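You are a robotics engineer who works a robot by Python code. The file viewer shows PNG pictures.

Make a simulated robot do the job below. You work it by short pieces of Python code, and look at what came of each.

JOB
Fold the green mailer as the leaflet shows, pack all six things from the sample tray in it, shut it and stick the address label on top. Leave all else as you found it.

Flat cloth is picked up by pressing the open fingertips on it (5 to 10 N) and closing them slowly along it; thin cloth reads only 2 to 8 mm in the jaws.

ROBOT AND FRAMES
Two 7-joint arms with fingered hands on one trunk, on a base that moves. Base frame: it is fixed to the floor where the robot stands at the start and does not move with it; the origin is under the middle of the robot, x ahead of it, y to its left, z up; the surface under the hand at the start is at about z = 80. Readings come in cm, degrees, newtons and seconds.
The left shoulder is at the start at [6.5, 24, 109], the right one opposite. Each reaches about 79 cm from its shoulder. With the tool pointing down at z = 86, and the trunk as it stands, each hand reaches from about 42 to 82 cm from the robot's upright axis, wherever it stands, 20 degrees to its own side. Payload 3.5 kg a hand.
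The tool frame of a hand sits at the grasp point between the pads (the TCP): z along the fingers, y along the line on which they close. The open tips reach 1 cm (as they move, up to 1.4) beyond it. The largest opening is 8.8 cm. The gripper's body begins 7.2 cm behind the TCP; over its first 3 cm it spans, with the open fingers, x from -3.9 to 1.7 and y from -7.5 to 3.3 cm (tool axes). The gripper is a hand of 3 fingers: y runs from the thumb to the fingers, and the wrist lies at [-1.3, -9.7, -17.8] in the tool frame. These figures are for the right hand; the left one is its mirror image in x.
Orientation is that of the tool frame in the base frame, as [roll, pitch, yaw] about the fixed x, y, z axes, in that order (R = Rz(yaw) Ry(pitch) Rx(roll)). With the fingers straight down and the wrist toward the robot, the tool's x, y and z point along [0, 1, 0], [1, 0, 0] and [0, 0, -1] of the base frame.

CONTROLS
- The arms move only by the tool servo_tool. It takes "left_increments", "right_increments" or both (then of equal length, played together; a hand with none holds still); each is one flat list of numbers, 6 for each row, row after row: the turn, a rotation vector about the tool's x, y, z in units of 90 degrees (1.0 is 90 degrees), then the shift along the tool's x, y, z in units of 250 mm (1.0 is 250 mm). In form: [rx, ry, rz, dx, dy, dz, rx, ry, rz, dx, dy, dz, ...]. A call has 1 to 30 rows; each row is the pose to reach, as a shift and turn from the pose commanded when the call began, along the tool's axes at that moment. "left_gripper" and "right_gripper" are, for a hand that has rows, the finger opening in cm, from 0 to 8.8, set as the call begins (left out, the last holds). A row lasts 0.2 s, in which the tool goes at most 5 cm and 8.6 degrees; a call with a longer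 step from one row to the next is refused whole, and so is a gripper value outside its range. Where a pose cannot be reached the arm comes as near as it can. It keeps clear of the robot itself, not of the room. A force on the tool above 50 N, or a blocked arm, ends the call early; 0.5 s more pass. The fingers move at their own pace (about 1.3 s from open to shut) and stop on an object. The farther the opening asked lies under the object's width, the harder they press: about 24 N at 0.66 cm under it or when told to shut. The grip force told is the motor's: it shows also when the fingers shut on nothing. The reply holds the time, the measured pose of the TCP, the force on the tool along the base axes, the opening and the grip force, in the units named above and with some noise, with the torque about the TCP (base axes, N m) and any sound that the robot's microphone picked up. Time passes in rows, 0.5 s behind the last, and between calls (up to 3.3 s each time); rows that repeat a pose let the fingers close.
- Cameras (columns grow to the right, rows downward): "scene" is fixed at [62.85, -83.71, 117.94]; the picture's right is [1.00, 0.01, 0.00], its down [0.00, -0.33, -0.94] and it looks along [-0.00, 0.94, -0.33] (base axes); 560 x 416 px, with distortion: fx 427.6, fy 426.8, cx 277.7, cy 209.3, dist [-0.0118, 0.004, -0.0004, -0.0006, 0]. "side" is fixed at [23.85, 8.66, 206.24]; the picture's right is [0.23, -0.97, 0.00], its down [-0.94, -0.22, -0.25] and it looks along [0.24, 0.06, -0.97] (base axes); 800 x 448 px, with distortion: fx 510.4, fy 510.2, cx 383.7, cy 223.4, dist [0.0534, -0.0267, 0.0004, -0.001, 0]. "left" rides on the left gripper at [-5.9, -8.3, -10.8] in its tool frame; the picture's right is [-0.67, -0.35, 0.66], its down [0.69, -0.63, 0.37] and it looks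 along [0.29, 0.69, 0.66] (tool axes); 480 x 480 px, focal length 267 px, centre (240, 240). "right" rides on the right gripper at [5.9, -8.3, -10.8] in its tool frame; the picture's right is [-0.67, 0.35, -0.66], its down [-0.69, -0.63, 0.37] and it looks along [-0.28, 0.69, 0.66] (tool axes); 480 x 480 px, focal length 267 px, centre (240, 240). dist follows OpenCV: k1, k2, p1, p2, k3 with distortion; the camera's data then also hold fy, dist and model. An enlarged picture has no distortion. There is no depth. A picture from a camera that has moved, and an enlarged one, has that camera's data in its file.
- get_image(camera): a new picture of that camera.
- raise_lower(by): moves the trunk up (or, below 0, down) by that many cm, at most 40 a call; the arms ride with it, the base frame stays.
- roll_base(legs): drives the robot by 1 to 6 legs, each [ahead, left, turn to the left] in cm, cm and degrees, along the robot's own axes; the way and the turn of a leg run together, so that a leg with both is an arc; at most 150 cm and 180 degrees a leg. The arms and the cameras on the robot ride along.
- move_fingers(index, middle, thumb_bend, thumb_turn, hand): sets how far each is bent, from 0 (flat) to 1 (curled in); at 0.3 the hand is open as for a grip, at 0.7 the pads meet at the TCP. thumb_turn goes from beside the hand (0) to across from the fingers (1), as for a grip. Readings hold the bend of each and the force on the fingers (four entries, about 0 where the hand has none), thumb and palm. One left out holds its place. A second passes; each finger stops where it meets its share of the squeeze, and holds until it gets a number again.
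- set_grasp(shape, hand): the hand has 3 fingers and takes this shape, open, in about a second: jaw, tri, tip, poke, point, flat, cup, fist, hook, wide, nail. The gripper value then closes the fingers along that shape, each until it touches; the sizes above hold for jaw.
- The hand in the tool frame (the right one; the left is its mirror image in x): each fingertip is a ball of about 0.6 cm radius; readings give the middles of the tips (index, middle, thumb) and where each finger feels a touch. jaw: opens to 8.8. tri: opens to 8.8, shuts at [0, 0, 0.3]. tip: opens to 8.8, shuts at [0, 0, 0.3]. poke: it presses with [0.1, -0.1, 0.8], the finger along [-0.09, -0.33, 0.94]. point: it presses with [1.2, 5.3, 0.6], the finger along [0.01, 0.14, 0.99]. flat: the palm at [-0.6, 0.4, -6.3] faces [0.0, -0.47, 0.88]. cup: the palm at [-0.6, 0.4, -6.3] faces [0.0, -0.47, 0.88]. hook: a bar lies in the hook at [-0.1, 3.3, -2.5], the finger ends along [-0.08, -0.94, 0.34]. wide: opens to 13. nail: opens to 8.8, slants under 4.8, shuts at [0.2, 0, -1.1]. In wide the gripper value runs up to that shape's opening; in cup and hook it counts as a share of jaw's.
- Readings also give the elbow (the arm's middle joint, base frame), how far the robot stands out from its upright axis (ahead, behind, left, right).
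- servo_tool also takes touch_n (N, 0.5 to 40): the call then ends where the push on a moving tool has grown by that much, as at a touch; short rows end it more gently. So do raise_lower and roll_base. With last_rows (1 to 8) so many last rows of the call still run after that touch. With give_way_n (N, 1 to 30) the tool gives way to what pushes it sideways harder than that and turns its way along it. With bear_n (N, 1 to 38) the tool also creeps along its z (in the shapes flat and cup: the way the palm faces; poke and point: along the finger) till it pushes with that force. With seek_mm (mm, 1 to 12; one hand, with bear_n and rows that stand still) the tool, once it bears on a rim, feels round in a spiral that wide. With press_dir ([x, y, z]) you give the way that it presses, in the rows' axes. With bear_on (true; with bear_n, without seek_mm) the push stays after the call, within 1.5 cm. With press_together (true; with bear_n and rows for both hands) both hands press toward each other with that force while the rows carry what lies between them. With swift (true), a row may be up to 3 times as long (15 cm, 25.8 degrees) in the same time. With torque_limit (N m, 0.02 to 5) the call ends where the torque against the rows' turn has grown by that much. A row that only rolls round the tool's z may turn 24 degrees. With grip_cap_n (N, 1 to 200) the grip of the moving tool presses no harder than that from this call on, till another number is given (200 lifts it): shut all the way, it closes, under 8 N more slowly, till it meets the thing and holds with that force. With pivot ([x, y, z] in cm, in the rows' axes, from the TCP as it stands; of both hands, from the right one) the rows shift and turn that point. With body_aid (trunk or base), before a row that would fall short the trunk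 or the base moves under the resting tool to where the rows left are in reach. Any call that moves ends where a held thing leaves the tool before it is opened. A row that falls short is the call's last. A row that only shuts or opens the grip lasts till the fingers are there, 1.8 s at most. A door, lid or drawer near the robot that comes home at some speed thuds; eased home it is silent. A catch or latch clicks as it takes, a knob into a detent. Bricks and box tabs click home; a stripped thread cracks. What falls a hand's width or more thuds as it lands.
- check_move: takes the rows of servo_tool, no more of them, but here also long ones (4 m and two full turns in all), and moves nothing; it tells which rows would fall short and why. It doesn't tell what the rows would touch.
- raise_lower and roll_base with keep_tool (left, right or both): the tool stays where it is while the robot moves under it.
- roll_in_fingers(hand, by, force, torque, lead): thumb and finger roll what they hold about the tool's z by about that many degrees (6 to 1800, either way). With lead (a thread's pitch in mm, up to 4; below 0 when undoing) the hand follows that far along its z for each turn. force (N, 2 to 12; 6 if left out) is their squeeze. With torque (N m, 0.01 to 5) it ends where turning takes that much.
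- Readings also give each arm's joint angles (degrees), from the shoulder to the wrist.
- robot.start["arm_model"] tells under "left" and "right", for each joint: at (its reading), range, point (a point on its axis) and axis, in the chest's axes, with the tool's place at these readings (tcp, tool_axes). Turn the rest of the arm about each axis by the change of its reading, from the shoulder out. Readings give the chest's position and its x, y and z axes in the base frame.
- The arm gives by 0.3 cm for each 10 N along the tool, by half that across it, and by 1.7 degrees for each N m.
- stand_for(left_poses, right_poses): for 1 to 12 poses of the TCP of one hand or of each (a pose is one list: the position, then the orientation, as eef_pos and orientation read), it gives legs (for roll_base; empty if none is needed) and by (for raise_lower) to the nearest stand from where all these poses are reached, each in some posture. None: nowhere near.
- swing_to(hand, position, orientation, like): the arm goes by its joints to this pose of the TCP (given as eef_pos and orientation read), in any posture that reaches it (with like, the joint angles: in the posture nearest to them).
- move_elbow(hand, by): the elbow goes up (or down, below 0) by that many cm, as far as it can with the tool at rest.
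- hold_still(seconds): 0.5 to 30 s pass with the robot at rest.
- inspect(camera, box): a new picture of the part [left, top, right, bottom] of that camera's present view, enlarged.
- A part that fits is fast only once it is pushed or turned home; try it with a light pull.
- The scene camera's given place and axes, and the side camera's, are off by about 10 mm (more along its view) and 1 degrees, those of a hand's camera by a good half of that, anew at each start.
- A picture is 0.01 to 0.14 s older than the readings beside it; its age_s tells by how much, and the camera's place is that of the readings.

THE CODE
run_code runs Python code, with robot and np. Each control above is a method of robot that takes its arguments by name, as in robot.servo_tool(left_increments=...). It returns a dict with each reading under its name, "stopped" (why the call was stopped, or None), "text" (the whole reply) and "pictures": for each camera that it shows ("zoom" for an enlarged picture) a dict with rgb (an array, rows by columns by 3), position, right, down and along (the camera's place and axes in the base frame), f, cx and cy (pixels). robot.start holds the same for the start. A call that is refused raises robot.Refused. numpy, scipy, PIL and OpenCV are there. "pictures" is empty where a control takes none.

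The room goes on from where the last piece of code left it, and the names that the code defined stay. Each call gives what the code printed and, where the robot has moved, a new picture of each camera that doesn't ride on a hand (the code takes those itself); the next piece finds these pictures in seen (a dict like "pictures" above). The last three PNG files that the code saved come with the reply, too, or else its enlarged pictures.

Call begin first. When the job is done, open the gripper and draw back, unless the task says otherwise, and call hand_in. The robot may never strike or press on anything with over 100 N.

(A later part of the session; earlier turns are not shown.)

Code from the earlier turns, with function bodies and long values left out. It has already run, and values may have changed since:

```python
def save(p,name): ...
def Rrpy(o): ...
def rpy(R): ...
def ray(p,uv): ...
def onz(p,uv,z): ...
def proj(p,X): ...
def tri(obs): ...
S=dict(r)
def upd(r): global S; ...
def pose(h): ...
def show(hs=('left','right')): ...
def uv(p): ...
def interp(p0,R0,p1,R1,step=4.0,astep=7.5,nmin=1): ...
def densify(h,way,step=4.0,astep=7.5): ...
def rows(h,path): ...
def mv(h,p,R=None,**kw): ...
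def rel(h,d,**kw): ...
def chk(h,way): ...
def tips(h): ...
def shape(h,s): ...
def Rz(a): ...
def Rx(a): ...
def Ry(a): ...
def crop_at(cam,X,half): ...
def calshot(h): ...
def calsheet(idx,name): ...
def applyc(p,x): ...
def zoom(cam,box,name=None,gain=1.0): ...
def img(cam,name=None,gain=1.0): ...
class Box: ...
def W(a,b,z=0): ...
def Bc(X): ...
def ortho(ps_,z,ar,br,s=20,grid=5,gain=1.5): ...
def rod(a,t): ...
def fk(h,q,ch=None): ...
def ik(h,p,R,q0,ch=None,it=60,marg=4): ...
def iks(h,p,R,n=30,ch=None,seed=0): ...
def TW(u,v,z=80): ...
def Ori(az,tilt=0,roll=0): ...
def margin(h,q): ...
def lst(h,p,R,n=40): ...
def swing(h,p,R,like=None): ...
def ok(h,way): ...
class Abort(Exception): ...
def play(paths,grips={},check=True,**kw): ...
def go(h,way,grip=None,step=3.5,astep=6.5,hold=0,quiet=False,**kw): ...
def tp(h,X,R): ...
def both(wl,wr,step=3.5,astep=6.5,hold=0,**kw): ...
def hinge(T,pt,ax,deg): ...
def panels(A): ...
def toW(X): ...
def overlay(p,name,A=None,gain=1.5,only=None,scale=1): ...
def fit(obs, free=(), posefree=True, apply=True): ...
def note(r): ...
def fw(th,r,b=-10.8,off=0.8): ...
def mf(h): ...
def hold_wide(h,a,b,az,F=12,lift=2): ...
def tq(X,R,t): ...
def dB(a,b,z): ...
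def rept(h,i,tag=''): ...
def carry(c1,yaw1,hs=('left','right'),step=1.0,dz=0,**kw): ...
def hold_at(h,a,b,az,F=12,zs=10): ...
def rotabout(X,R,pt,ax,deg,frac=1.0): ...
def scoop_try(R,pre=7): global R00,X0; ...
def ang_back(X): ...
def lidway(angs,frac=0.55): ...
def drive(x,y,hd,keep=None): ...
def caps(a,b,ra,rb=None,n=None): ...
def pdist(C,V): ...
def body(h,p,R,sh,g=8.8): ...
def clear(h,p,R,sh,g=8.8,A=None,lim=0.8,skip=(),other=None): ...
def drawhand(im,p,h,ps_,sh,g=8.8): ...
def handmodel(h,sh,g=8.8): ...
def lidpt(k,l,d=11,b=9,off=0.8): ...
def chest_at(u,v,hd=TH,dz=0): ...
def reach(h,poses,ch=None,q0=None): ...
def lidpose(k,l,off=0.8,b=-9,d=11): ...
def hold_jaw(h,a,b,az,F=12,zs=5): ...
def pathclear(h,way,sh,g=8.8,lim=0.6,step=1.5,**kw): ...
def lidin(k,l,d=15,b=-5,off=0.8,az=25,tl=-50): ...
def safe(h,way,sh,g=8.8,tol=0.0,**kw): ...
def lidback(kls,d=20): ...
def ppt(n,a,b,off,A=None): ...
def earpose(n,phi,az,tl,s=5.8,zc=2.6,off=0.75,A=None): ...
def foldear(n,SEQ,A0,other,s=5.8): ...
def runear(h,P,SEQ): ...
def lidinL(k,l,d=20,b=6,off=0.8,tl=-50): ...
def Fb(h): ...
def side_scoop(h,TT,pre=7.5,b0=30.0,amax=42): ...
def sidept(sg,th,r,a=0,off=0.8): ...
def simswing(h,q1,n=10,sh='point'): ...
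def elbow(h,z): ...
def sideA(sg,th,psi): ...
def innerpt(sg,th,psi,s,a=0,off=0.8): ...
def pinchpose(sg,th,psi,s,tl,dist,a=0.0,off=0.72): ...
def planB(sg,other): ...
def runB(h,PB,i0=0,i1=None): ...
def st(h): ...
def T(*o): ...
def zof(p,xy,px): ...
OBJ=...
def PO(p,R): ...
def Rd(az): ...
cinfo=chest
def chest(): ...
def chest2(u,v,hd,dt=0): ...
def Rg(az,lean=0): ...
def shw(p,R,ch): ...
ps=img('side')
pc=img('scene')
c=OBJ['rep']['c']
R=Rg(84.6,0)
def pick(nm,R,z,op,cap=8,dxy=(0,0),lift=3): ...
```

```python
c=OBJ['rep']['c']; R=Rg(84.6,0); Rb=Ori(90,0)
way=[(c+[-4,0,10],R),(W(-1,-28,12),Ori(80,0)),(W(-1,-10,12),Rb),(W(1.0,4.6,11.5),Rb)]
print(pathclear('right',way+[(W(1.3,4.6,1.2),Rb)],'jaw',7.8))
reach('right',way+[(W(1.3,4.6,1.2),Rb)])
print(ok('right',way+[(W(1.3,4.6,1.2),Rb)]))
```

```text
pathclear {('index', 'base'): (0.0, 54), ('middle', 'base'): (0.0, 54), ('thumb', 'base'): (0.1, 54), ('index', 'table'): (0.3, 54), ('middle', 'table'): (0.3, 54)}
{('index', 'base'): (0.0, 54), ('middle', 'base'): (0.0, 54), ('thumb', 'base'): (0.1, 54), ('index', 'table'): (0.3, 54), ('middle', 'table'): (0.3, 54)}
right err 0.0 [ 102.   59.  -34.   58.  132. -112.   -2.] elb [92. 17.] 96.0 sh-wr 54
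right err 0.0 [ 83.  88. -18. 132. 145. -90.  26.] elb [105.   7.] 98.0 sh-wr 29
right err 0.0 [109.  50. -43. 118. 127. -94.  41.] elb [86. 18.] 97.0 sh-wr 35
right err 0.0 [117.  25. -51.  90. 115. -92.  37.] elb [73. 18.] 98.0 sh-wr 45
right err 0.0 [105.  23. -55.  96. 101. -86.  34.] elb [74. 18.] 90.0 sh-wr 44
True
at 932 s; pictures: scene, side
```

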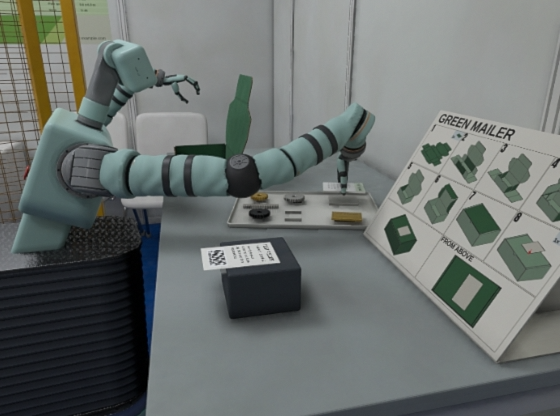

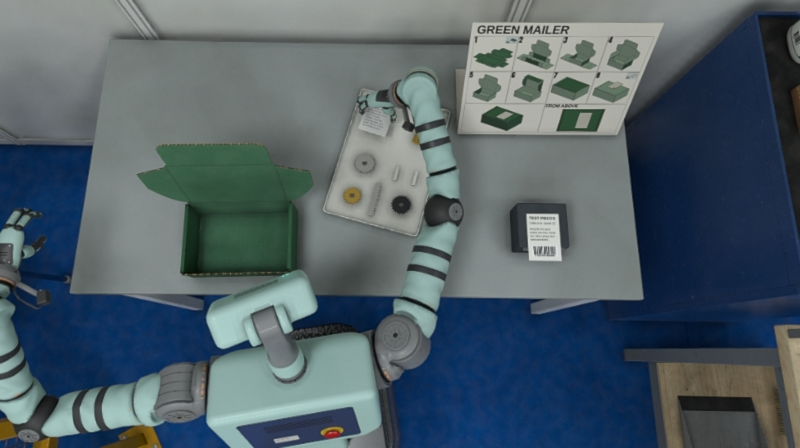

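```python
PP=[(W(1.3,4.6,11.5),Rb),(W(1.3,4.6,1.2),Rb),(W(3,-4,1.2),Rb),(W(-3,-4,1.2),Rb),(OBJ['grey']['c'],Rg(60)),(OBJ['blk']['c'],Rg(60)),(OBJ['rack']['c'],Rg(88.6)),(OBJ['rack']['c']+[0,0,12],Rg(88.6))]
for c in [(55,-41,15,10),(55,-37,15,10),(55,-37,15,13),(60,-39,21.6,10)]:
    print(c); reach('right',PP,ch=chest2(*c),q0=np.array([90,35,-50,90,95,-90,40.]))
```

```text
(55, -41, 15, 10)
right err 0.0 [ 97.  11. -47.  60. 109. -89.  -2.] elb [70.  1.] 102.0 sh-wr 54
right err 0.0 [ 87.   8. -49.  58. 100. -80. -11.] elb [70. -0.] 96.0 sh-wr 54
right err 0.0 [ 81.  21. -47.  69. 105. -84. -12.] elb [78.  0.] 95.0 sh-wr 52
right err 0.0 [ 77.  26. -50.  88. 101. -83.   1.] elb [81. -0.] 93.0 sh-wr 46
right err 0.0 [ 81.  37. -37.  44.  98. -75. -12.] elb [86.  0.] 98.0 sh-wr 57
right err 0.0 [ 57.  62. -30.  86. 104. -75.   1.] elb [100.  -9.] 96.0 sh-wr 47
right err 0.0 [ 69.  49. -34.  67. 118. -90. -26.] elb [93. -3.] 95.0 sh-wr 52
right err 0.0 [  81.   54.  -35.   68.  129. -102.  -14.] elb [93. -2.] 102.0 sh-wr 52
(55, -37, 15, 10)
right err 0.0 [ 95.  14. -49.  73. 107. -88.   8.] elb [72.  5.] 101.0 sh-wr 51
right err 0.0 [ 84.  11. -52.  71.  96. -80.  -1.] elb [72.  4.] 95.0 sh-wr 51
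right err 0.0 [ 78.  24. -49.  82. 102. -84.  -3.] elb [80.  4.] 94.0 sh-wr 48
right err 0.0 [ 75.  27. -52.  98.  97. -83.   9.] elb [82.  3.] 92.0 sh-wr 43
right err 0.0 [ 73.  44. -37.  65.  96. -76.   1.] elb [90.  2.] 96.0 sh-wr 53
right err 0.0 [ 51.  68. -29.  97. 103. -72.   6.] elb [102.  -8.] 97.0 sh-wr 43
right err 0.0 [ 63.  55. -34.  81. 118. -86. -20.] elb [96. -2.] 95.0 sh-wr 48
right err 0.0 [ 76.  60. -34.  82. 130. -98.  -9.] elb [97. -0.] 101.0 sh-wr 48
(55, -37, 15, 13)
right err 0.0 [ 89.  12. -50.  69. 105. -85.   2.] elb [72.  3.] 103.0 sh-wr 52
right err 0.0 [ 79.   8. -53.  64.  95. -76.  -8.] elb [71.  1.] 97.0 sh-wr 53
right err 0.0 [ 74.  21. -50.  75. 100. -80. -10.] elb [79.  2.] 96.0 sh-wr 50
right err 0.0 [ 70.  25. -53.  92.  95. -79.   2.] elb [82.  1.] 95.0 sh-wr 45
right err 0.0 [ 71.  39. -39.  56.  95. -71.  -7.] elb [88.  1.] 99.0 sh-wr 55
right err 0.0 [ 49.  63. -32.  91. 100. -69.   1.] elb [101.  -8.] 98.0 sh-wr 45
right err 0.0 [ 60.  50. -36.  74. 116. -84. -27.] elb [95. -3.] 97.0 sh-wr 50
right err 0.0 [ 71.  57. -36.  79. 127. -94. -14.] elb [96. -1.] 103.0 sh-wr 49
(60, -39, 21.6, 10)
right err 0.0 [ 95.  15. -47.  66. 105. -87.   7.] elb [72.  5.] 101.0 sh-wr 52
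right err 0.0 [ 85.  12. -50.  64.  95. -78.  -2.] elb [72.  4.] 95.0 sh-wr 53
right err 0.0 [ 78.  25. -48.  78. 100. -82.  -2.] elb [80.  5.] 94.0 sh-wr 49
right err 0.0 [ 75.  28. -51.  94.  95. -81.  11.] elb [82.  4.] 93.0 sh-wr 44
right err 0.0 [ 71.  48. -37.  67.  94. -74.   6.] elb [93.  3.] 96.0 sh-wr 52
right err 0.0 [ 48.  72. -28. 100.  99. -69.  12.] elb [105.  -6.] 97.0 sh-wr 42
right err 0.0 [ 60.  58. -33.  84. 116. -82. -17.] elb [99. -1.] 95.0 sh-wr 48
right err 0.0 [ 73.  64. -33.  85. 128. -94.  -5.] elb [99.  1.] 102.0 sh-wr 47
at 932 s; pictures: none, as the robot has not moved
```

```python
go('right',[(c+[-5,0,8],R)])
def standB():
    upd(robot.raise_lower(by=11)); print(S['stopped'])
    t=TW(55,-37); drive(t[0],t[1],15); cinfo(); print(uv(pose('right')[0]),pose('right')[0][2],S['right_grip_width'],S['right_joint angles'],S['left_joint angles'])
standB()
way=[(W(0,-24,14),Ori(75,0)),(W(0,-8,12.5),Rb),(W(1.3,4.6,11.5),Rb)]
safe('right',way,'jaw',7.8)
go('right',way,step=3,hold=1); show(); print(uv(np.array(S['right_elbow'])))
zoom('side',[130,150,330,300],'a.png',gain=1.5); pr=img('right','c.png',gain=1.3)
```

```text
Traceback (most recent call last):
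  File "code143", line 1, in <module>
    go('right',[(c+[-5,0,8],R)])
                 ~^~~~~~~~~
TypeError: can only concatenate tuple (not "list") to tuple
at 932 s; pictures: none, as the robot has not moved
```

```python
go('right',[(OBJ['rep']['c']+[-5,0,8],Rg(84.6))])
def standB():
    upd(robot.raise_lower(by=11)); print(S['stopped'])
    t=TW(55,-37); drive(t[0],t[1],15); cinfo(); print(uv(pose('right')[0]),pose('right')[0][2],S['right_grip_width'],S['right_joint angles'],S['left_joint angles'])
standB()
way=[(W(0,-24,14),Ori(75,0)),(W(0,-8,12.5),Rb),(W(1.3,4.6,11.5),Rb)]
safe('right',way,'jaw',7.8)
go('right',way,step=3,hold=1); show(); print(uv(np.array(S['right_elbow'])))
zoom('side',[130,150,330,300],'a.png',gain=1.5); pr=img('right','c.png',gain=1.3)
```

```text
None
[-3.7, 24.01, 15.5] None
robot uv [ 55.28 -36.73] 15.5 chest uv [ 54.98 -32.4 ] z 107.7 pitch 13.4 travel [-15.9, 29.6] [73.7, 24.6, 60.2, 41.5]
[76.61 33.82] 100.46 6.58 [92.2, 43.6, -25.9, 38.2, 118.2, -111.3, -15.6] [0.7, 84.3, 47.4, 105.7, 103.4, -61.6, 22.7]
pathclear {}
left p [33.18, 83.39, 112.91] o [144.6, -0.2, 97.3] F [-0.6, -0.4, 0.1] w 3.95 ff [0.1, 0.0, 0.0, 0.0, 0.0, 0.0] elb [-8.62, 79.06, 105.49]
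right p [41.78, 52.88, 91.41] o [179.9, -0.2, -165.7] F [0.6, 0.2, -0.8] w 6.9 ff [5.7, 2.6, 0.0, 0.0, 8.3, 0.0] elb [38.47, 17.22, 100.04]
[70.82  3.05]
at 942 s; pictures: scene, side, a.png, c.png
```

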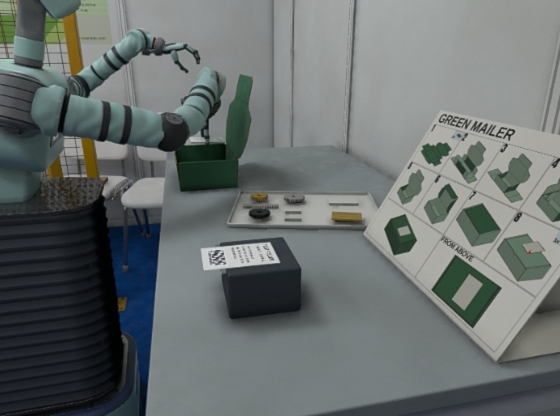

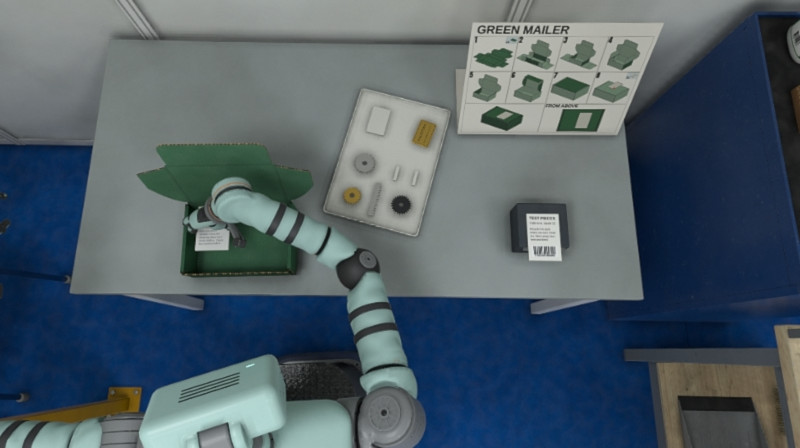

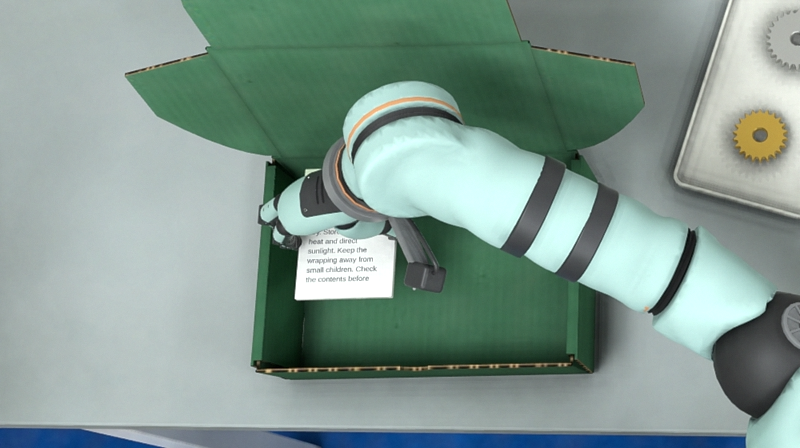

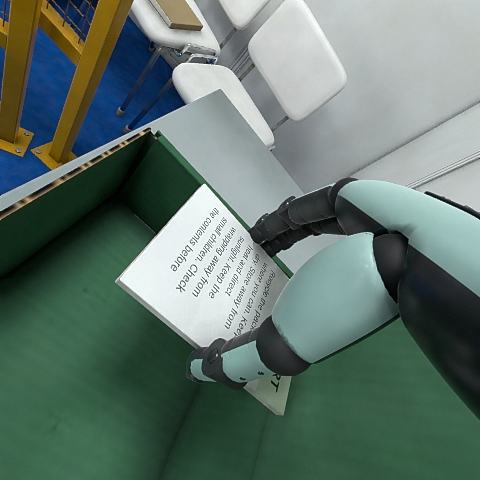

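```python
def place(a,b,R,zf,op,up=12.5):
    h='right'
    go(h,[(W(a,b,zf+2.0),R)],step=2,touch_n=5,quiet=True)
    if S['stopped']: raise Abort('touch high '+str(S['stopped'])+str(Bc(pose(h)[0])))
    go(h,[(W(a,b,zf-0.15),R)],step=0.35,touch_n=2,quiet=True)
    print('down',Bc(pose(h)[0]),S['stopped'],S['right_contact_force'],S['right_grip_width'])
    p=W(a,b,max(Bc(pose(h)[0])[2]+0.08,zf))
    go(h,[(p,R)],grip=op,hold=4,quiet=True); print('open',S['right_grip_width'],S['right_finger forces'],S['right_contact_force'],S['stopped'])
    go(h,[(p+[0,0,2],R)],step=1,quiet=True); go(h,[(W(a,b,up),R)],step=3,quiet=True); print('up',S['right_contact_force'],S['stopped'])
place(1.3,4.6,Rb,1.15,8.0)
go('right',[(W(-2,-22,15),Ori(70,0))])
zoom('side',[130,150,330,300],'a.png',gain=1.5)
```

```text
STOPPED stopped in row 7 (right hand): the force on the tool changed by as much as was asked; the commanded pose now lies on the row's line, as far along as the tool got
down [1.28 4.64 1.21] stopped in row 7 (right hand): the force on the tool changed by as much as was asked; the commanded pose now lies on the row's line, as far along as the tool got [0.3, 0.5, 1.0] 6.79
open 7.98 [0.0, 0.1, 0.0, 0.0, 0.1, 0.1] [-1.0, 0.1, -0.6] None
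up [0.2, 0.7, -0.2] None
at 953 s; pictures: scene, side, a.png
```

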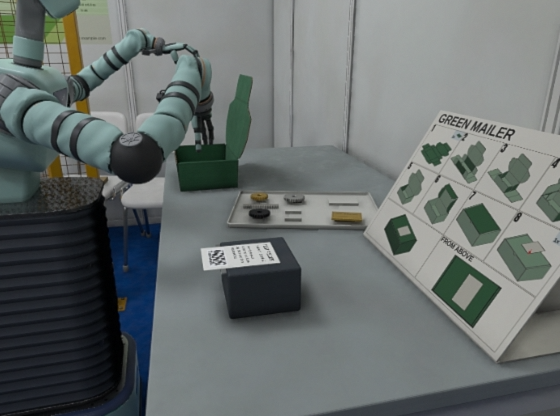

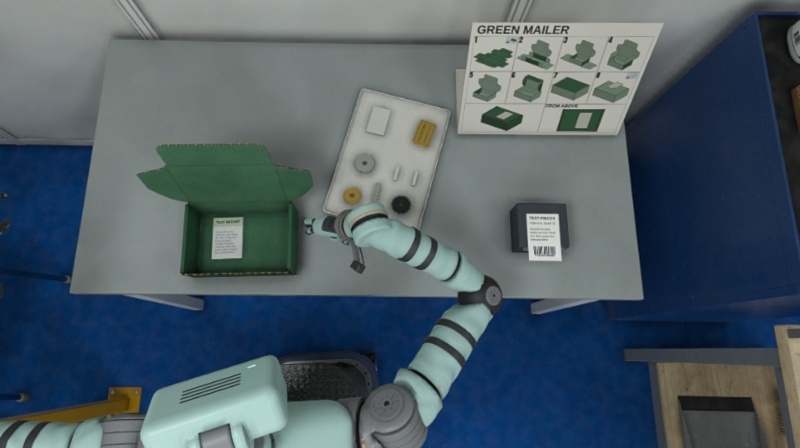

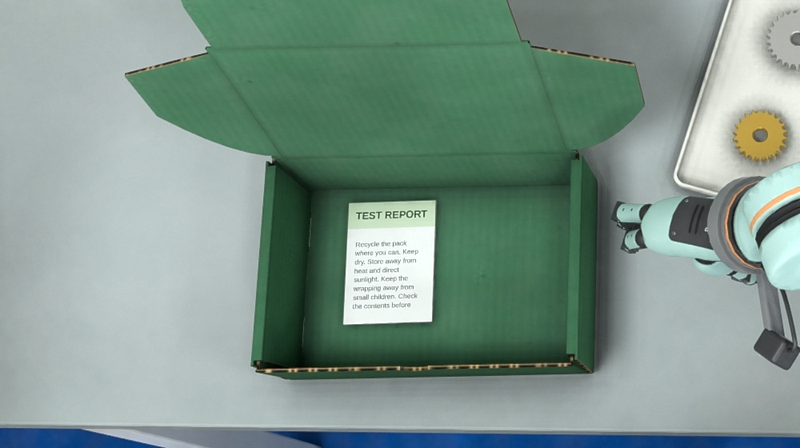

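```python
cp=OBJ['plate']['c']
PP=[(cp+[0,0,8],Rg(-9.5)),(cp+[0,0,0.2],Rg(-9.5)),(W(0,-24,14),Ori(60,0)),(W(4.0,4.6,11.5),Rb),(W(4.0,4.6,1.6),Rb)]
for cc in [(57,-32,15.5,0),(58,-32,18,0),(58,-32,18,-4)]:
    print(cc); reach('right',PP,ch=chest2(*cc),q0=np.array([70,40,-40,70,80,-70,40.]))
print(pathclear('right',[(W(4.0,4.6,11.5),Rb),(W(4.0,4.6,1.6),Rb)],'jaw',8))
```

```text
(57, -32, 15.5, 0)
right err 0.0 [ 78.  49. -43.  60.  70. -89.  74.] elb [93.  6.] 103.0 sh-wr 54
right err 0.0 [ 73.  46. -45.  57.  63. -78.  73.] elb [93.  6.] 100.0 sh-wr 54
right err 0.0 [ 69.  64. -39. 126. 106. -84.  39.] elb [101.   1.] 104.0 sh-wr 32
right err 0.0 [ 91.  10. -50.  71. 104. -85.   6.] elb [72.  8.] 102.0 sh-wr 51
right err 0.0 [ 81.   7. -54.  67.  94. -76.  -3.] elb [72.  6.] 96.0 sh-wr 52
(58, -32, 18, 0)
right err 0.0 [ 76.  53. -42.  65.  71. -91.  77.] elb [95.  7.] 103.0 sh-wr 53
right err 0.0 [ 70.  50. -44.  61.  63. -80.  76.] elb [94.  6.] 99.0 sh-wr 53
right err 0.0 [ 68.  67. -38. 128. 105. -83.  42.] elb [101.   2.] 104.0 sh-wr 31
right err 0.0 [ 90.  12. -50.  72. 103. -85.   8.] elb [73.  9.] 102.0 sh-wr 51
right err 0.0 [ 80.   9. -53.  69.  93. -76.  -0.] elb [73.  7.] 96.0 sh-wr 52
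(58, -32, 18, -4)
right err 0.0 [  81.   58.  -40.   72.   77. -100.   82.] elb [96.  8.] 100.0 sh-wr 51
right err 0.0 [ 74.  56. -42.  71.  69. -90.  81.] elb [96.  7.] 97.0 sh-wr 51
right err 0.0 [ 76.  69. -33. 130. 114. -90.  47.] elb [101.   5.] 101.0 sh-wr 30
right err 0.0 [ 96.  14. -47.  77. 105. -91.  16.] elb [72. 11.] 99.0 sh-wr 50
right err 0.0 [ 85.  12. -50.  77.  94. -84.   9.] elb [73. 10.] 93.0 sh-wr 50
pathclear {('index', 'base'): (0.4, 25), ('middle', 'base'): (0.4, 25), ('thumb', 'base'): (0.5, 25)}
{('index', 'base'): (0.4, 25), ('middle', 'base'): (0.4, 25), ('thumb', 'base'): (0.5, 25)}
at 953 s; pictures: none, as the robot has not moved
```

```python
go('right',[(TW(78,16,97),Ori(30,0))],grip=8.4,quiet=True)
t=TW(57,-32); drive(t[0],t[1],15.5)
Rp=Rg(-9.5)
go('right',[(cp+[-3,0,9],Rp),(cp+[0,0,3],Rp)],hold=1)
print(tips('right'),uv(np.array(S['right_elbow'])),S['right_elbow'][2])
zoom('scene',[285,150,385,235],'a.png',gain=1.3); pr=img('right','c.png')
```

```text
[1.36, 22.97, 15.2] None
[[85.01 10.41 84.06]
 [84.78  8.8  84.1 ]
 [75.46 11.38 84.29]] [92.66  5.63] 100.05
at 960 s; pictures: scene, side, a.png, c.png
```

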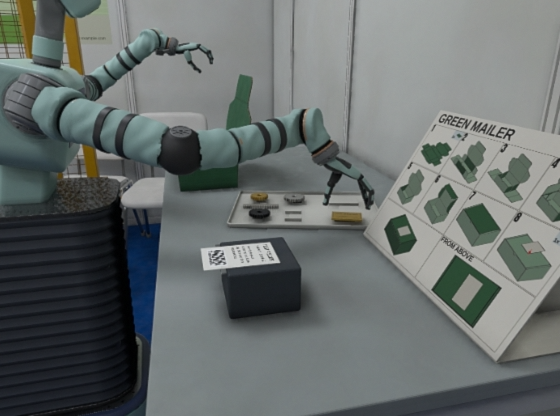

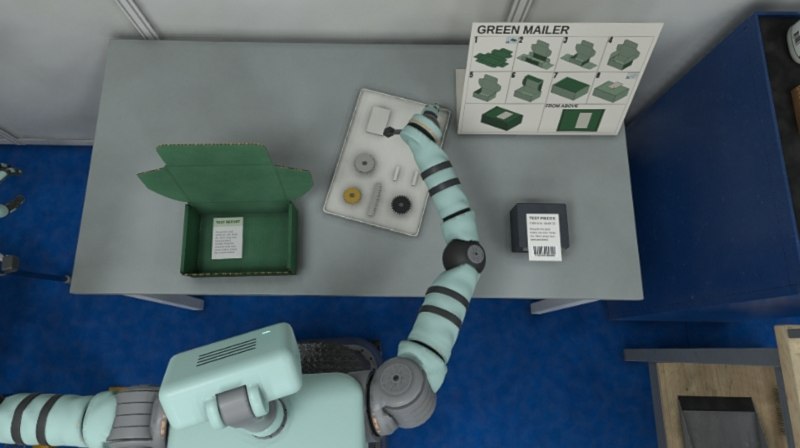

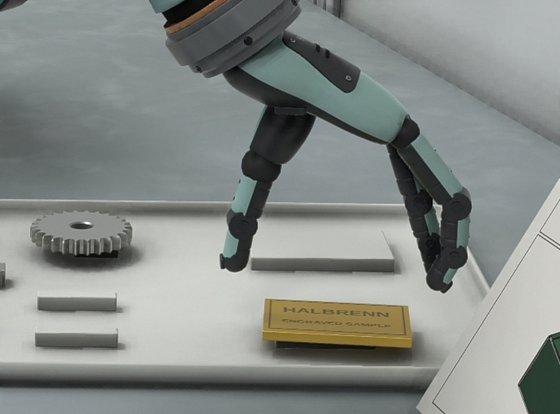

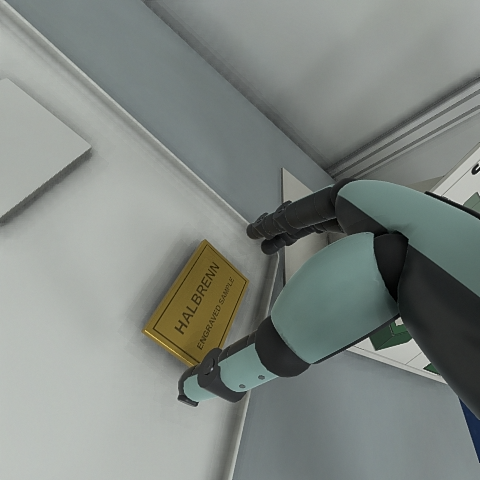

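```python
pick('plate',Rp,81.68,8.4,cap=12,dxy=(0.0,0.1))
zoom('scene',[285,150,385,235],'a.png',gain=1.3); pr=img('right','c.png')
```

```text
down [80.25 10.4  81.57] None [1.0, 0.0, 0.3]
closed 6.45 11.7 [7.7, 4.5, 0.0, 0.0, 12.0, 0.0] [0.5, 0.3, -0.8] [[0.46, 3.79, 0.47], [-1.03, 3.96, 0.31], [-0.03, -3.8, 0.18]] None
lifted [80.27 10.43 84.58] 6.49 [7.7, 4.4, 0.0, 0.1, 12.0, 0.1] [1.1, 0.3, -1.8] None
at 965 s; pictures: scene, side, a.png, c.png
```

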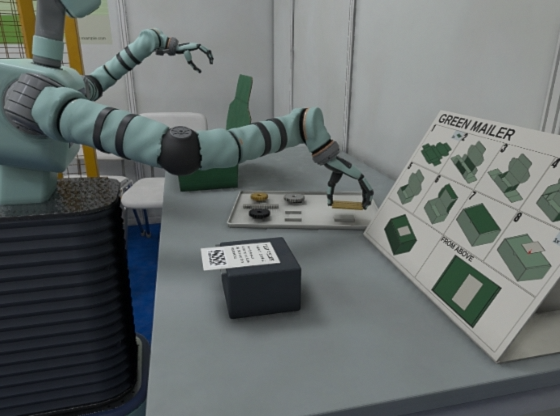

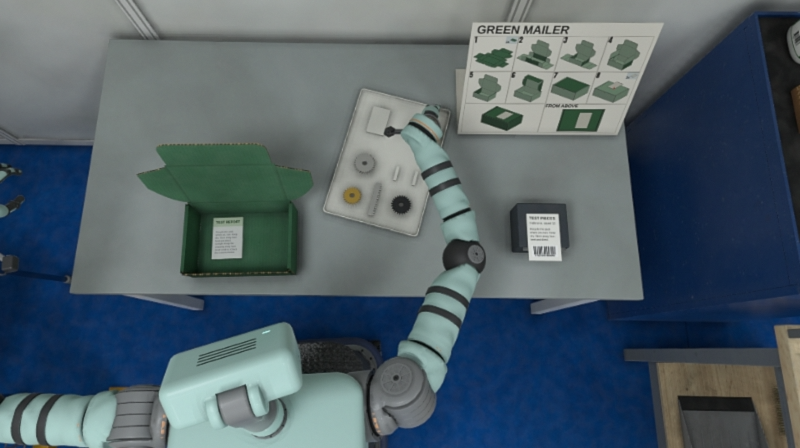

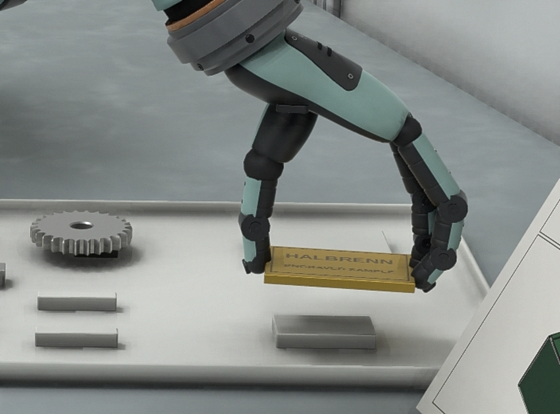

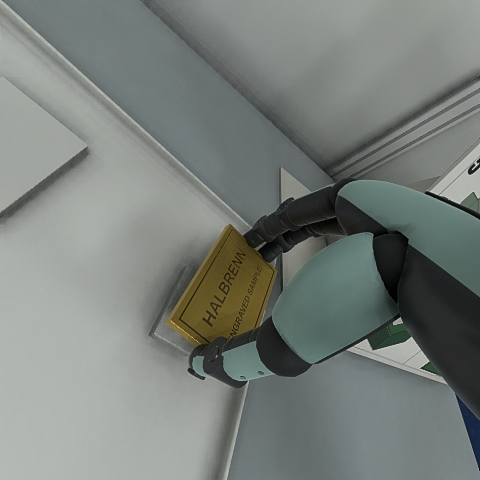

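```python
way=[(cp+[-5,0,9],Rp),(TW(76,22,94),Ori(35,0)),(W(0,-22,13.5),Ori(70,0)),(W(0.5,-6,12.5),Rb),(W(3.8,4.6,11.5),Rb)]
safe('right',way,'jaw',7.8)
go('right',way,step=2.5,astep=5,hold=1); print(S['right_grip_width'],S['right_finger forces'],S['stopped'],uv(np.array(S['right_elbow'])))
if S['right_grip_width']>6 and not S['stopped']:
    place(3.8,4.6,Rb,1.2,7.6)
    go('right',[(W(0,-8,13),Rb),(W(-1,-24,14),Ori(70,0))])
zoom('side',[130,150,330,300],'a.png',gain=1.5)
```

```text
pathclear {}
6.62 [7.8, 5.0, 0.1, 0.1, 12.8, 0.0] None [72.04  7.62]
STOPPED stopped in row 7 (right hand): the force on the tool changed by as much as was asked; the commanded pose now lies on the row's line, as far along as the tool got
down [3.9  4.62 1.62] stopped in row 7 (right hand): the force on the tool changed by as much as was asked; the commanded pose now lies on the row's line, as far along as the tool got [-0.4, -0.1, -0.7] 6.3
open 7.52 [0.0, 0.1, 0.0, 0.0, 0.0, 0.0] [-0.3, -0.5, 0.5] None
up [0.6, -0.9, -0.6] None
at 984 s; pictures: scene, side, a.png
```

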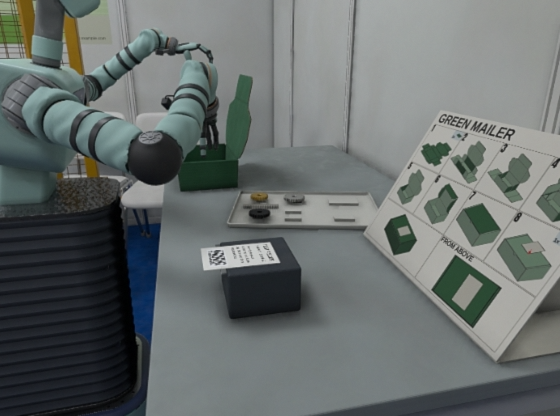

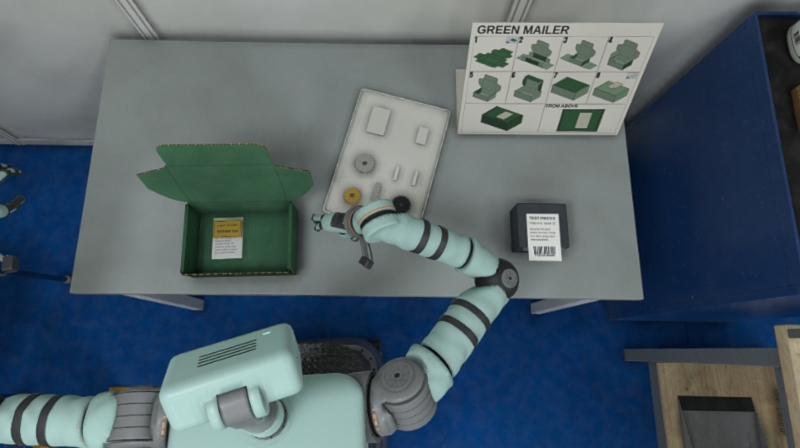

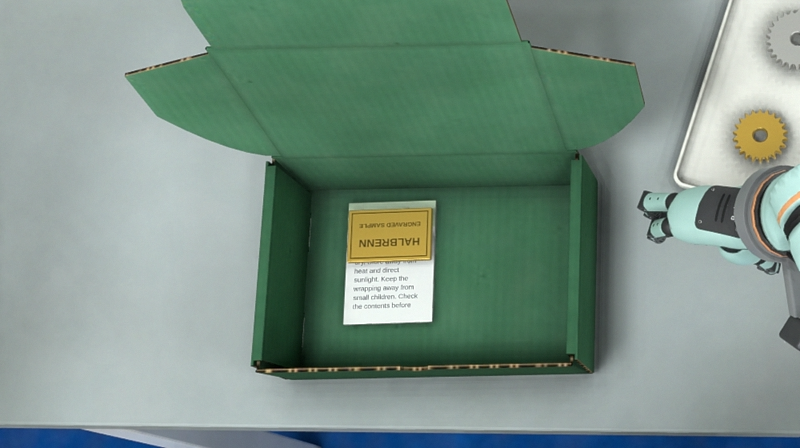

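```python
for az in (90,70,45):
    for (a,b) in [(3.6,-5.5),(-2.6,-5.5)]:
        print(az,a,b); pathclear('right',[(W(0,-8,13),Ori(az,0)),(W(a,b,11.5),Ori(az,0)),(W(a,b,2.2),Ori(az,0))],'jaw',6.8,lim=1.0)
cg=OBJ['grey']['c']; Rq=Rg(45)
way=[(cg+[-2,-2,9],Rq),(cg+[0,0,3],Rq)]
safe('right',way,'jaw',7.4)
go('right',way,grip=7.4,hold=1)
pick('grey',Rq,81.95,7.4,cap=12)
zoom('scene',[225,150,345,235],'a.png',gain=1.3); pr=img('right','c.png')
```

```text
90 3.6 -5.5
pathclear {}
90 -2.6 -5.5
pathclear {}
70 3.6 -5.5
pathclear {}
70 -2.6 -5.5
pathclear {}
45 3.6 -5.5
pathclear {('middle', 'k'): (-0.0, 21), ('middle', 'l'): (0.3, 19)}
45 -2.6 -5.5
pathclear {}
pathclear {}
down [68.6  23.87 81.88] None [-0.3, -0.5, 0.1]
closed 4.86 11.8 [7.5, 3.7, 0.1, 0.0, 11.0, 0.1] [-0.4, -0.6, 0.7] [[0.51, 3.14, 0.37], [-1.03, 3.14, 0.3], [0.04, -3.01, 0.33]] None
lifted [68.62 23.93 84.92] 4.87 [7.6, 3.8, 0.1, 0.1, 11.1, 0.1] [-0.3, 0.7, -0.7] None
at 991 s; pictures: scene, side, a.png, c.png
```

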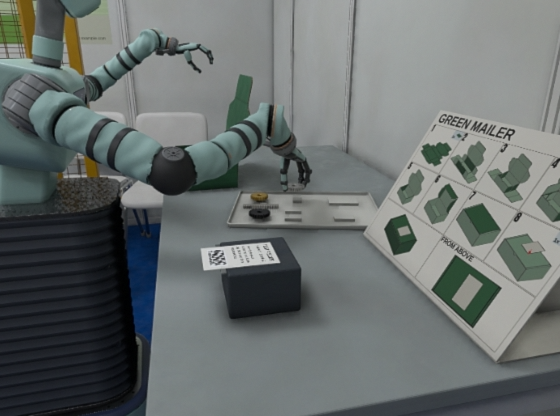

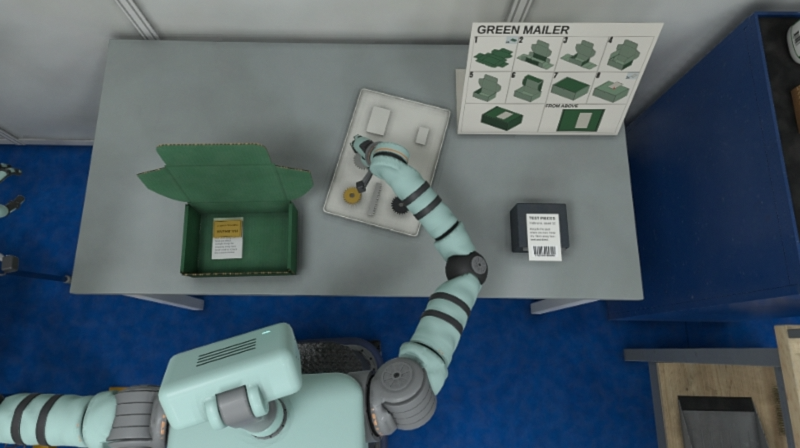

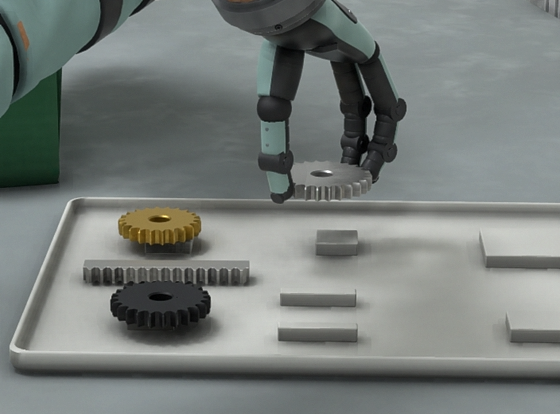

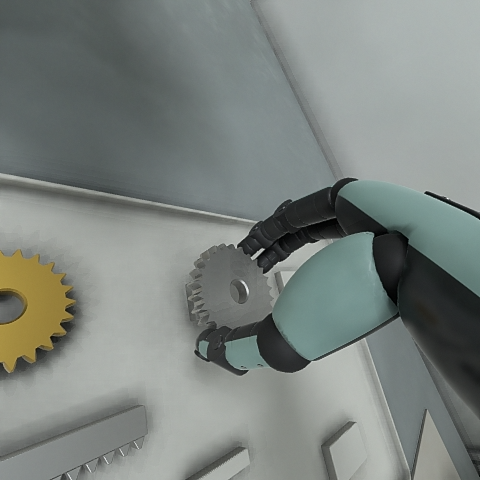

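```python
def carry_in(c0,R0,a,b,zf,op,R=None):
    R=Rb if R is None else R
    w0=S['right_grip_width']
    way=[(np.array([c0[0]-2,c0[1]-1,92.0]),R0),(W(0,-23,13),Ori(70,0)),(W(0,-10,12.5),R),(W(a,b,11.5),R)]
    safe('right',way+[(W(a,b,2.2),R)],'jaw',op)
    go('right',way,step=2.5,astep=5,hold=1); print(S['right_grip_width'],S['right_finger forces'],S['stopped'],uv(np.array(S['right_elbow'])),S['right_elbow'][2])
    if S['stopped'] or abs(S['right_grip_width']-w0)>0.6: raise Abort('grip changed')
    place(a,b,R,zf,op)
    go('right',[(W(0,-10,13),R),(W(-1,-24,14),Ori(70,0))])
carry_in(cg,Rq,3.6,-6.2,1.2,6.3)
zoom('side',[130,150,330,300],'a.png',gain=1.5)
```

```text
pathclear {}
4.8 [7.3, 4.0, 0.0, 0.1, 11.0, 0.0] None [82.18  8.17] 98.44
STOPPED stopped in row 7 (right hand): the force on the tool changed by as much as was asked; the commanded pose now lies on the row's line, as far along as the tool got
down [ 3.58 -6.08  1.21] stopped in row 7 (right hand): the force on the tool changed by as much as was asked; the commanded pose now lies on the row's line, as far along as the tool got [0.3, -0.5, -0.7] 4.78
open 6.36 [0.1, 0.0, 0.0, 0.0, 0.1, 0.1] [-0.6, 0.6, 0.3] None
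up [0.5, -0.7, 0.0] None
at 1007 s; pictures: scene, side, a.png
```

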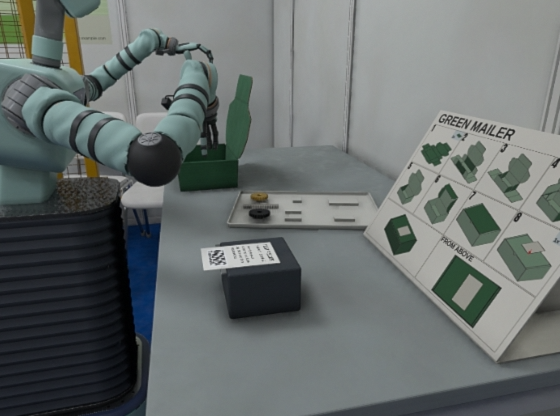

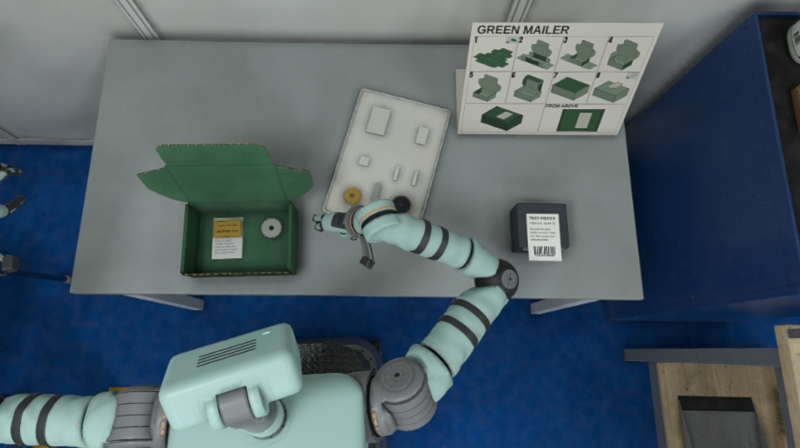

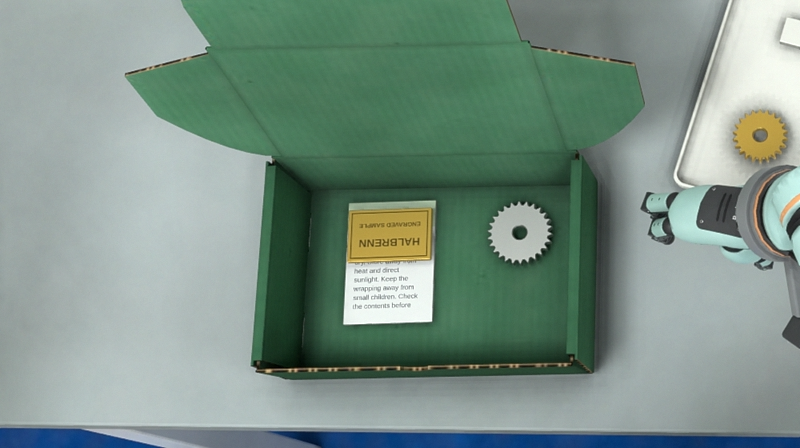

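```python
ck=OBJ['blk']['c']; Rq=Rg(45)
way=[(ck+[-1,1,10],Rq),(ck+[0,0,3],Rq)]
reach('right',way+[(ck,Rq)])
safe('right',way,'jaw',7.0)
go('right',way[:1],grip=7.0); print(uv(np.array(S['right_elbow'])),S['right_elbow'][2])
go('right',way[1:],hold=1); print(uv(np.array(S['right_elbow'])),S['right_elbow'][2])
pick('blk',Rq,81.95,7.0,cap=12)
zoom('scene',[225,150,345,235],'a.png',gain=1.3)
```

```text
right err 0.0 [ 51.  71. -23. 115.  97. -86.  44.] elb [105.  -5.] 101.0 sh-wr 36
right err 0.0 [ 42.  66. -23. 112.  87. -79.  36.] elb [105.  -6.] 97.0 sh-wr 38
right err 0.0 [ 39.  63. -23. 110.  83. -76.  33.] elb [104.  -7.] 95.0 sh-wr 38
pathclear {}
[105.23  -4.78] 100.96
[104.56  -6.25] 96.53
down [59.84 12.41 81.93] None [0.3, 0.3, 0.4]
closed 4.3 11.8 [6.9, 3.8, 0.1, 0.1, 10.4, 0.1] [0.3, -0.1, -0.4] [[0.52, 2.6, 0.34], [-0.86, 2.71, 0.27], [0.03, -3.01, 0.26]] None
lifted [59.71 12.35 84.88] 4.26 [7.7, 4.2, 0.0, 0.0, 11.7, 0.0] [0.7, -0.4, 0.3] None
at 1015 s; pictures: scene, side, a.png
```

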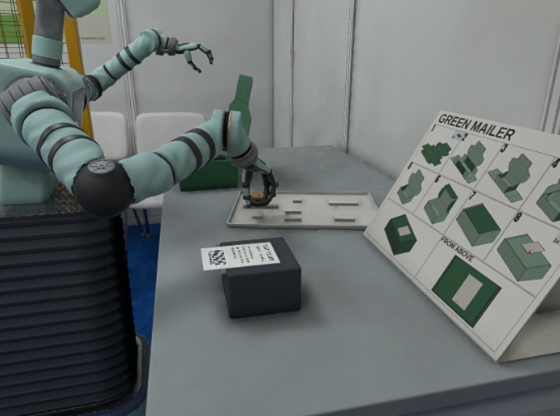

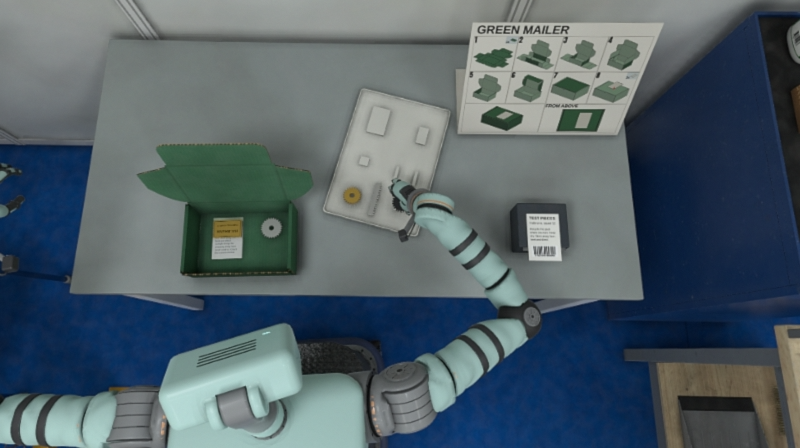

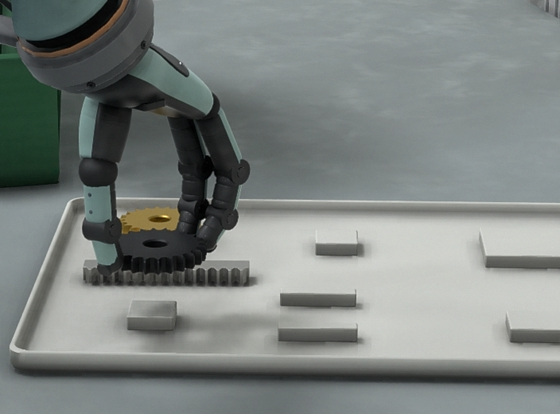

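```python
carry_in(ck,Rq,-2.4,-6.0,1.2,5.9)
zoom('side',[130,150,330,300],'a.png',gain=1.5)
cy_=OBJ['yel']['c']
way=[(cy_+[-1,-2,10],Rq),(cy_+[0,0,3],Rq)]
safe('right',way+[(cy_+[0,0,1],Rq)],'jaw',6.4)
go('right',way,grip=6.4,hold=1)
pick('yel',Rq,81.92,6.4,cap=12)
zoom('scene',[225,150,345,235],'b.png',gain=1.3)
```

```text
pathclear {}
4.23 [7.2, 4.8, 0.1, 0.0, 12.0, 0.0] None [83.24  7.46] 97.78
STOPPED stopped in row 7 (right hand): the force on the tool changed by as much as was asked; the commanded pose now lies on the row's line, as far along as the tool got
down [-2.54 -6.03  1.31] stopped in row 7 (right hand): the force on the tool changed by as much as was asked; the commanded pose now lies on the row's line, as far along as the tool got [0.2, -0.3, 0.0] 4.27
open 6.0 [0.1, 0.0, 0.0, 0.0, 0.1, 0.1] [0.7, 0.6, -0.4] None
up [0.6, 0.1, 0.6] None
pathclear {}
down [59.42 24.79 81.88] None [0.9, 0.3, -0.2]
closed 3.89 12.1 [7.0, 4.2, 0.1, 0.1, 11.4, 0.0] [0.8, -0.1, 0.5] [[0.57, 2.47, 0.21], [-0.97, 2.49, 0.31], [0.02, -2.8, 0.26]] None
lifted [59.22 24.91 84.9 ] 3.88 [7.1, 4.1, 0.0, 0.1, 11.7, 0.0] [0.1, 0.0, -1.3] None
at 1038 s; pictures: scene, side, a.png, b.png
```

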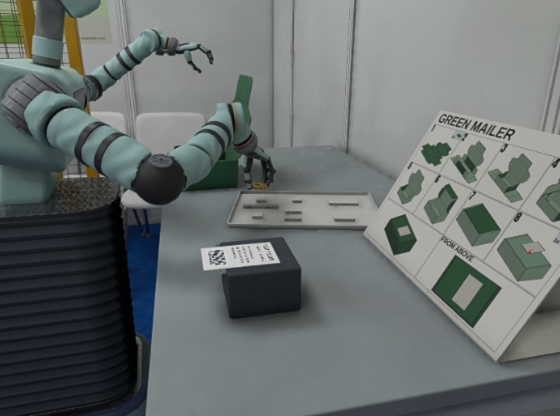

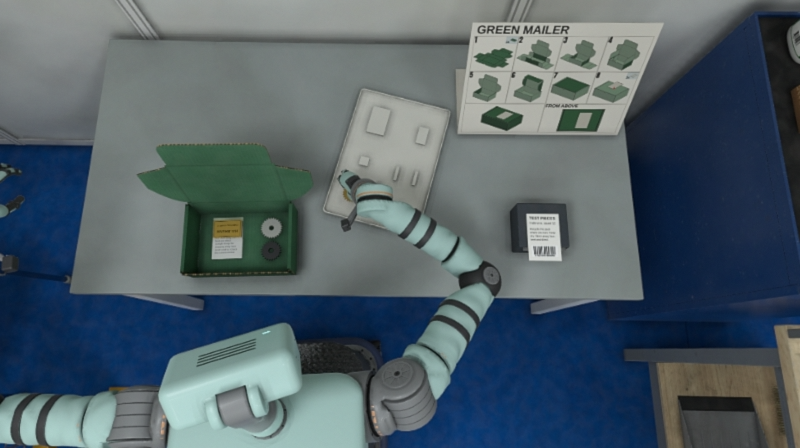

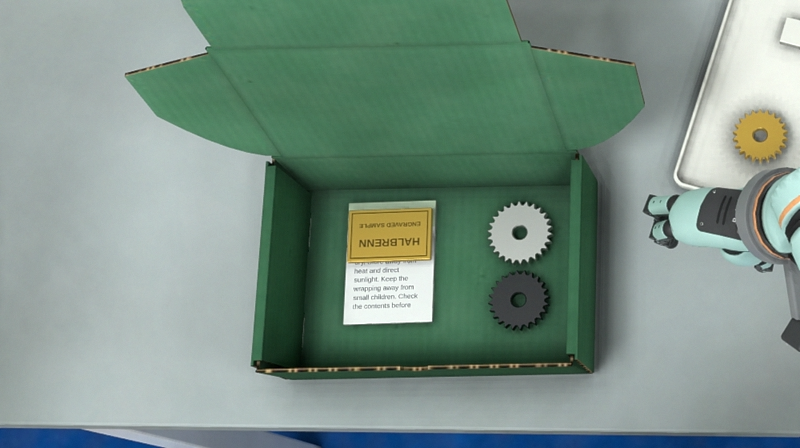

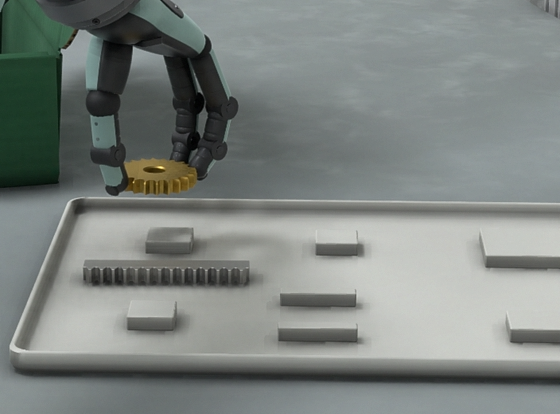

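```python
carry_in(cy_,Rq,-1.25,4.6,1.6,5.5)
zoom('side',[130,150,330,300],'a.png',gain=1.5)
cr=OBJ['rack']['c']; Rr=Rg(88.6)
way=[(cr+[-1,1,10],Rg(80)),(cr+[0,0,3],Rr)]
reach('right',way+[(cr,Rr)])
safe('right',way+[(cr+[0,0,1.5],Rr)],'jaw',3.4)
go('right',way,grip=3.4,hold=1); print(uv(np.array(S['right_elbow'])),S['right_elbow'][2],tips('right'))
zoom('scene',[225,150,345,235],'b.png',gain=1.3); pr=img('right','c.png')
```

```text
pathclear {}
OFF right 0.49 0.4
3.87 [7.5, 4.8, 0.2, 0.0, 11.8, 0.1] None [73.27  7.57] 99.67
STOPPED stopped in row 7 (right hand): the force on the tool changed by as much as was asked; the commanded pose now lies on the row's line, as far along as the tool got
down [-1.2   4.75  1.7 ] stopped in row 7 (right hand): the force on the tool changed by as much as was asked; the commanded pose now lies on the row's line, as far along as the tool got [0.8, -0.1, -0.8] 3.88
open 5.58 [0.1, 0.1, 0.0, 0.0, 0.0, 0.0] [-0.7, -0.4, 0.4] None
up [0.5, 0.1, -0.2] None
right err 0.0 [ 60.  56. -26. 100. 114. -94.   8.] elb [99.  1.] 98.0 sh-wr 42
right err 0.0 [ 54.  51. -25.  92. 113. -93. -10.] elb [98. -0.] 94.0 sh-wr 45
right err 0.0 [ 51.  48. -25.  90. 110. -91. -14.] elb [98. -1.] 93.0 sh-wr 45
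pathclear {}
[98.17 -0.7 ] 94.34 [[59.4  21.34 83.54]
 [60.82 21.4  83.52]
 [59.74 16.59 83.45]]
at 1057 s; pictures: scene, side, a.png, b.png, c.png
```

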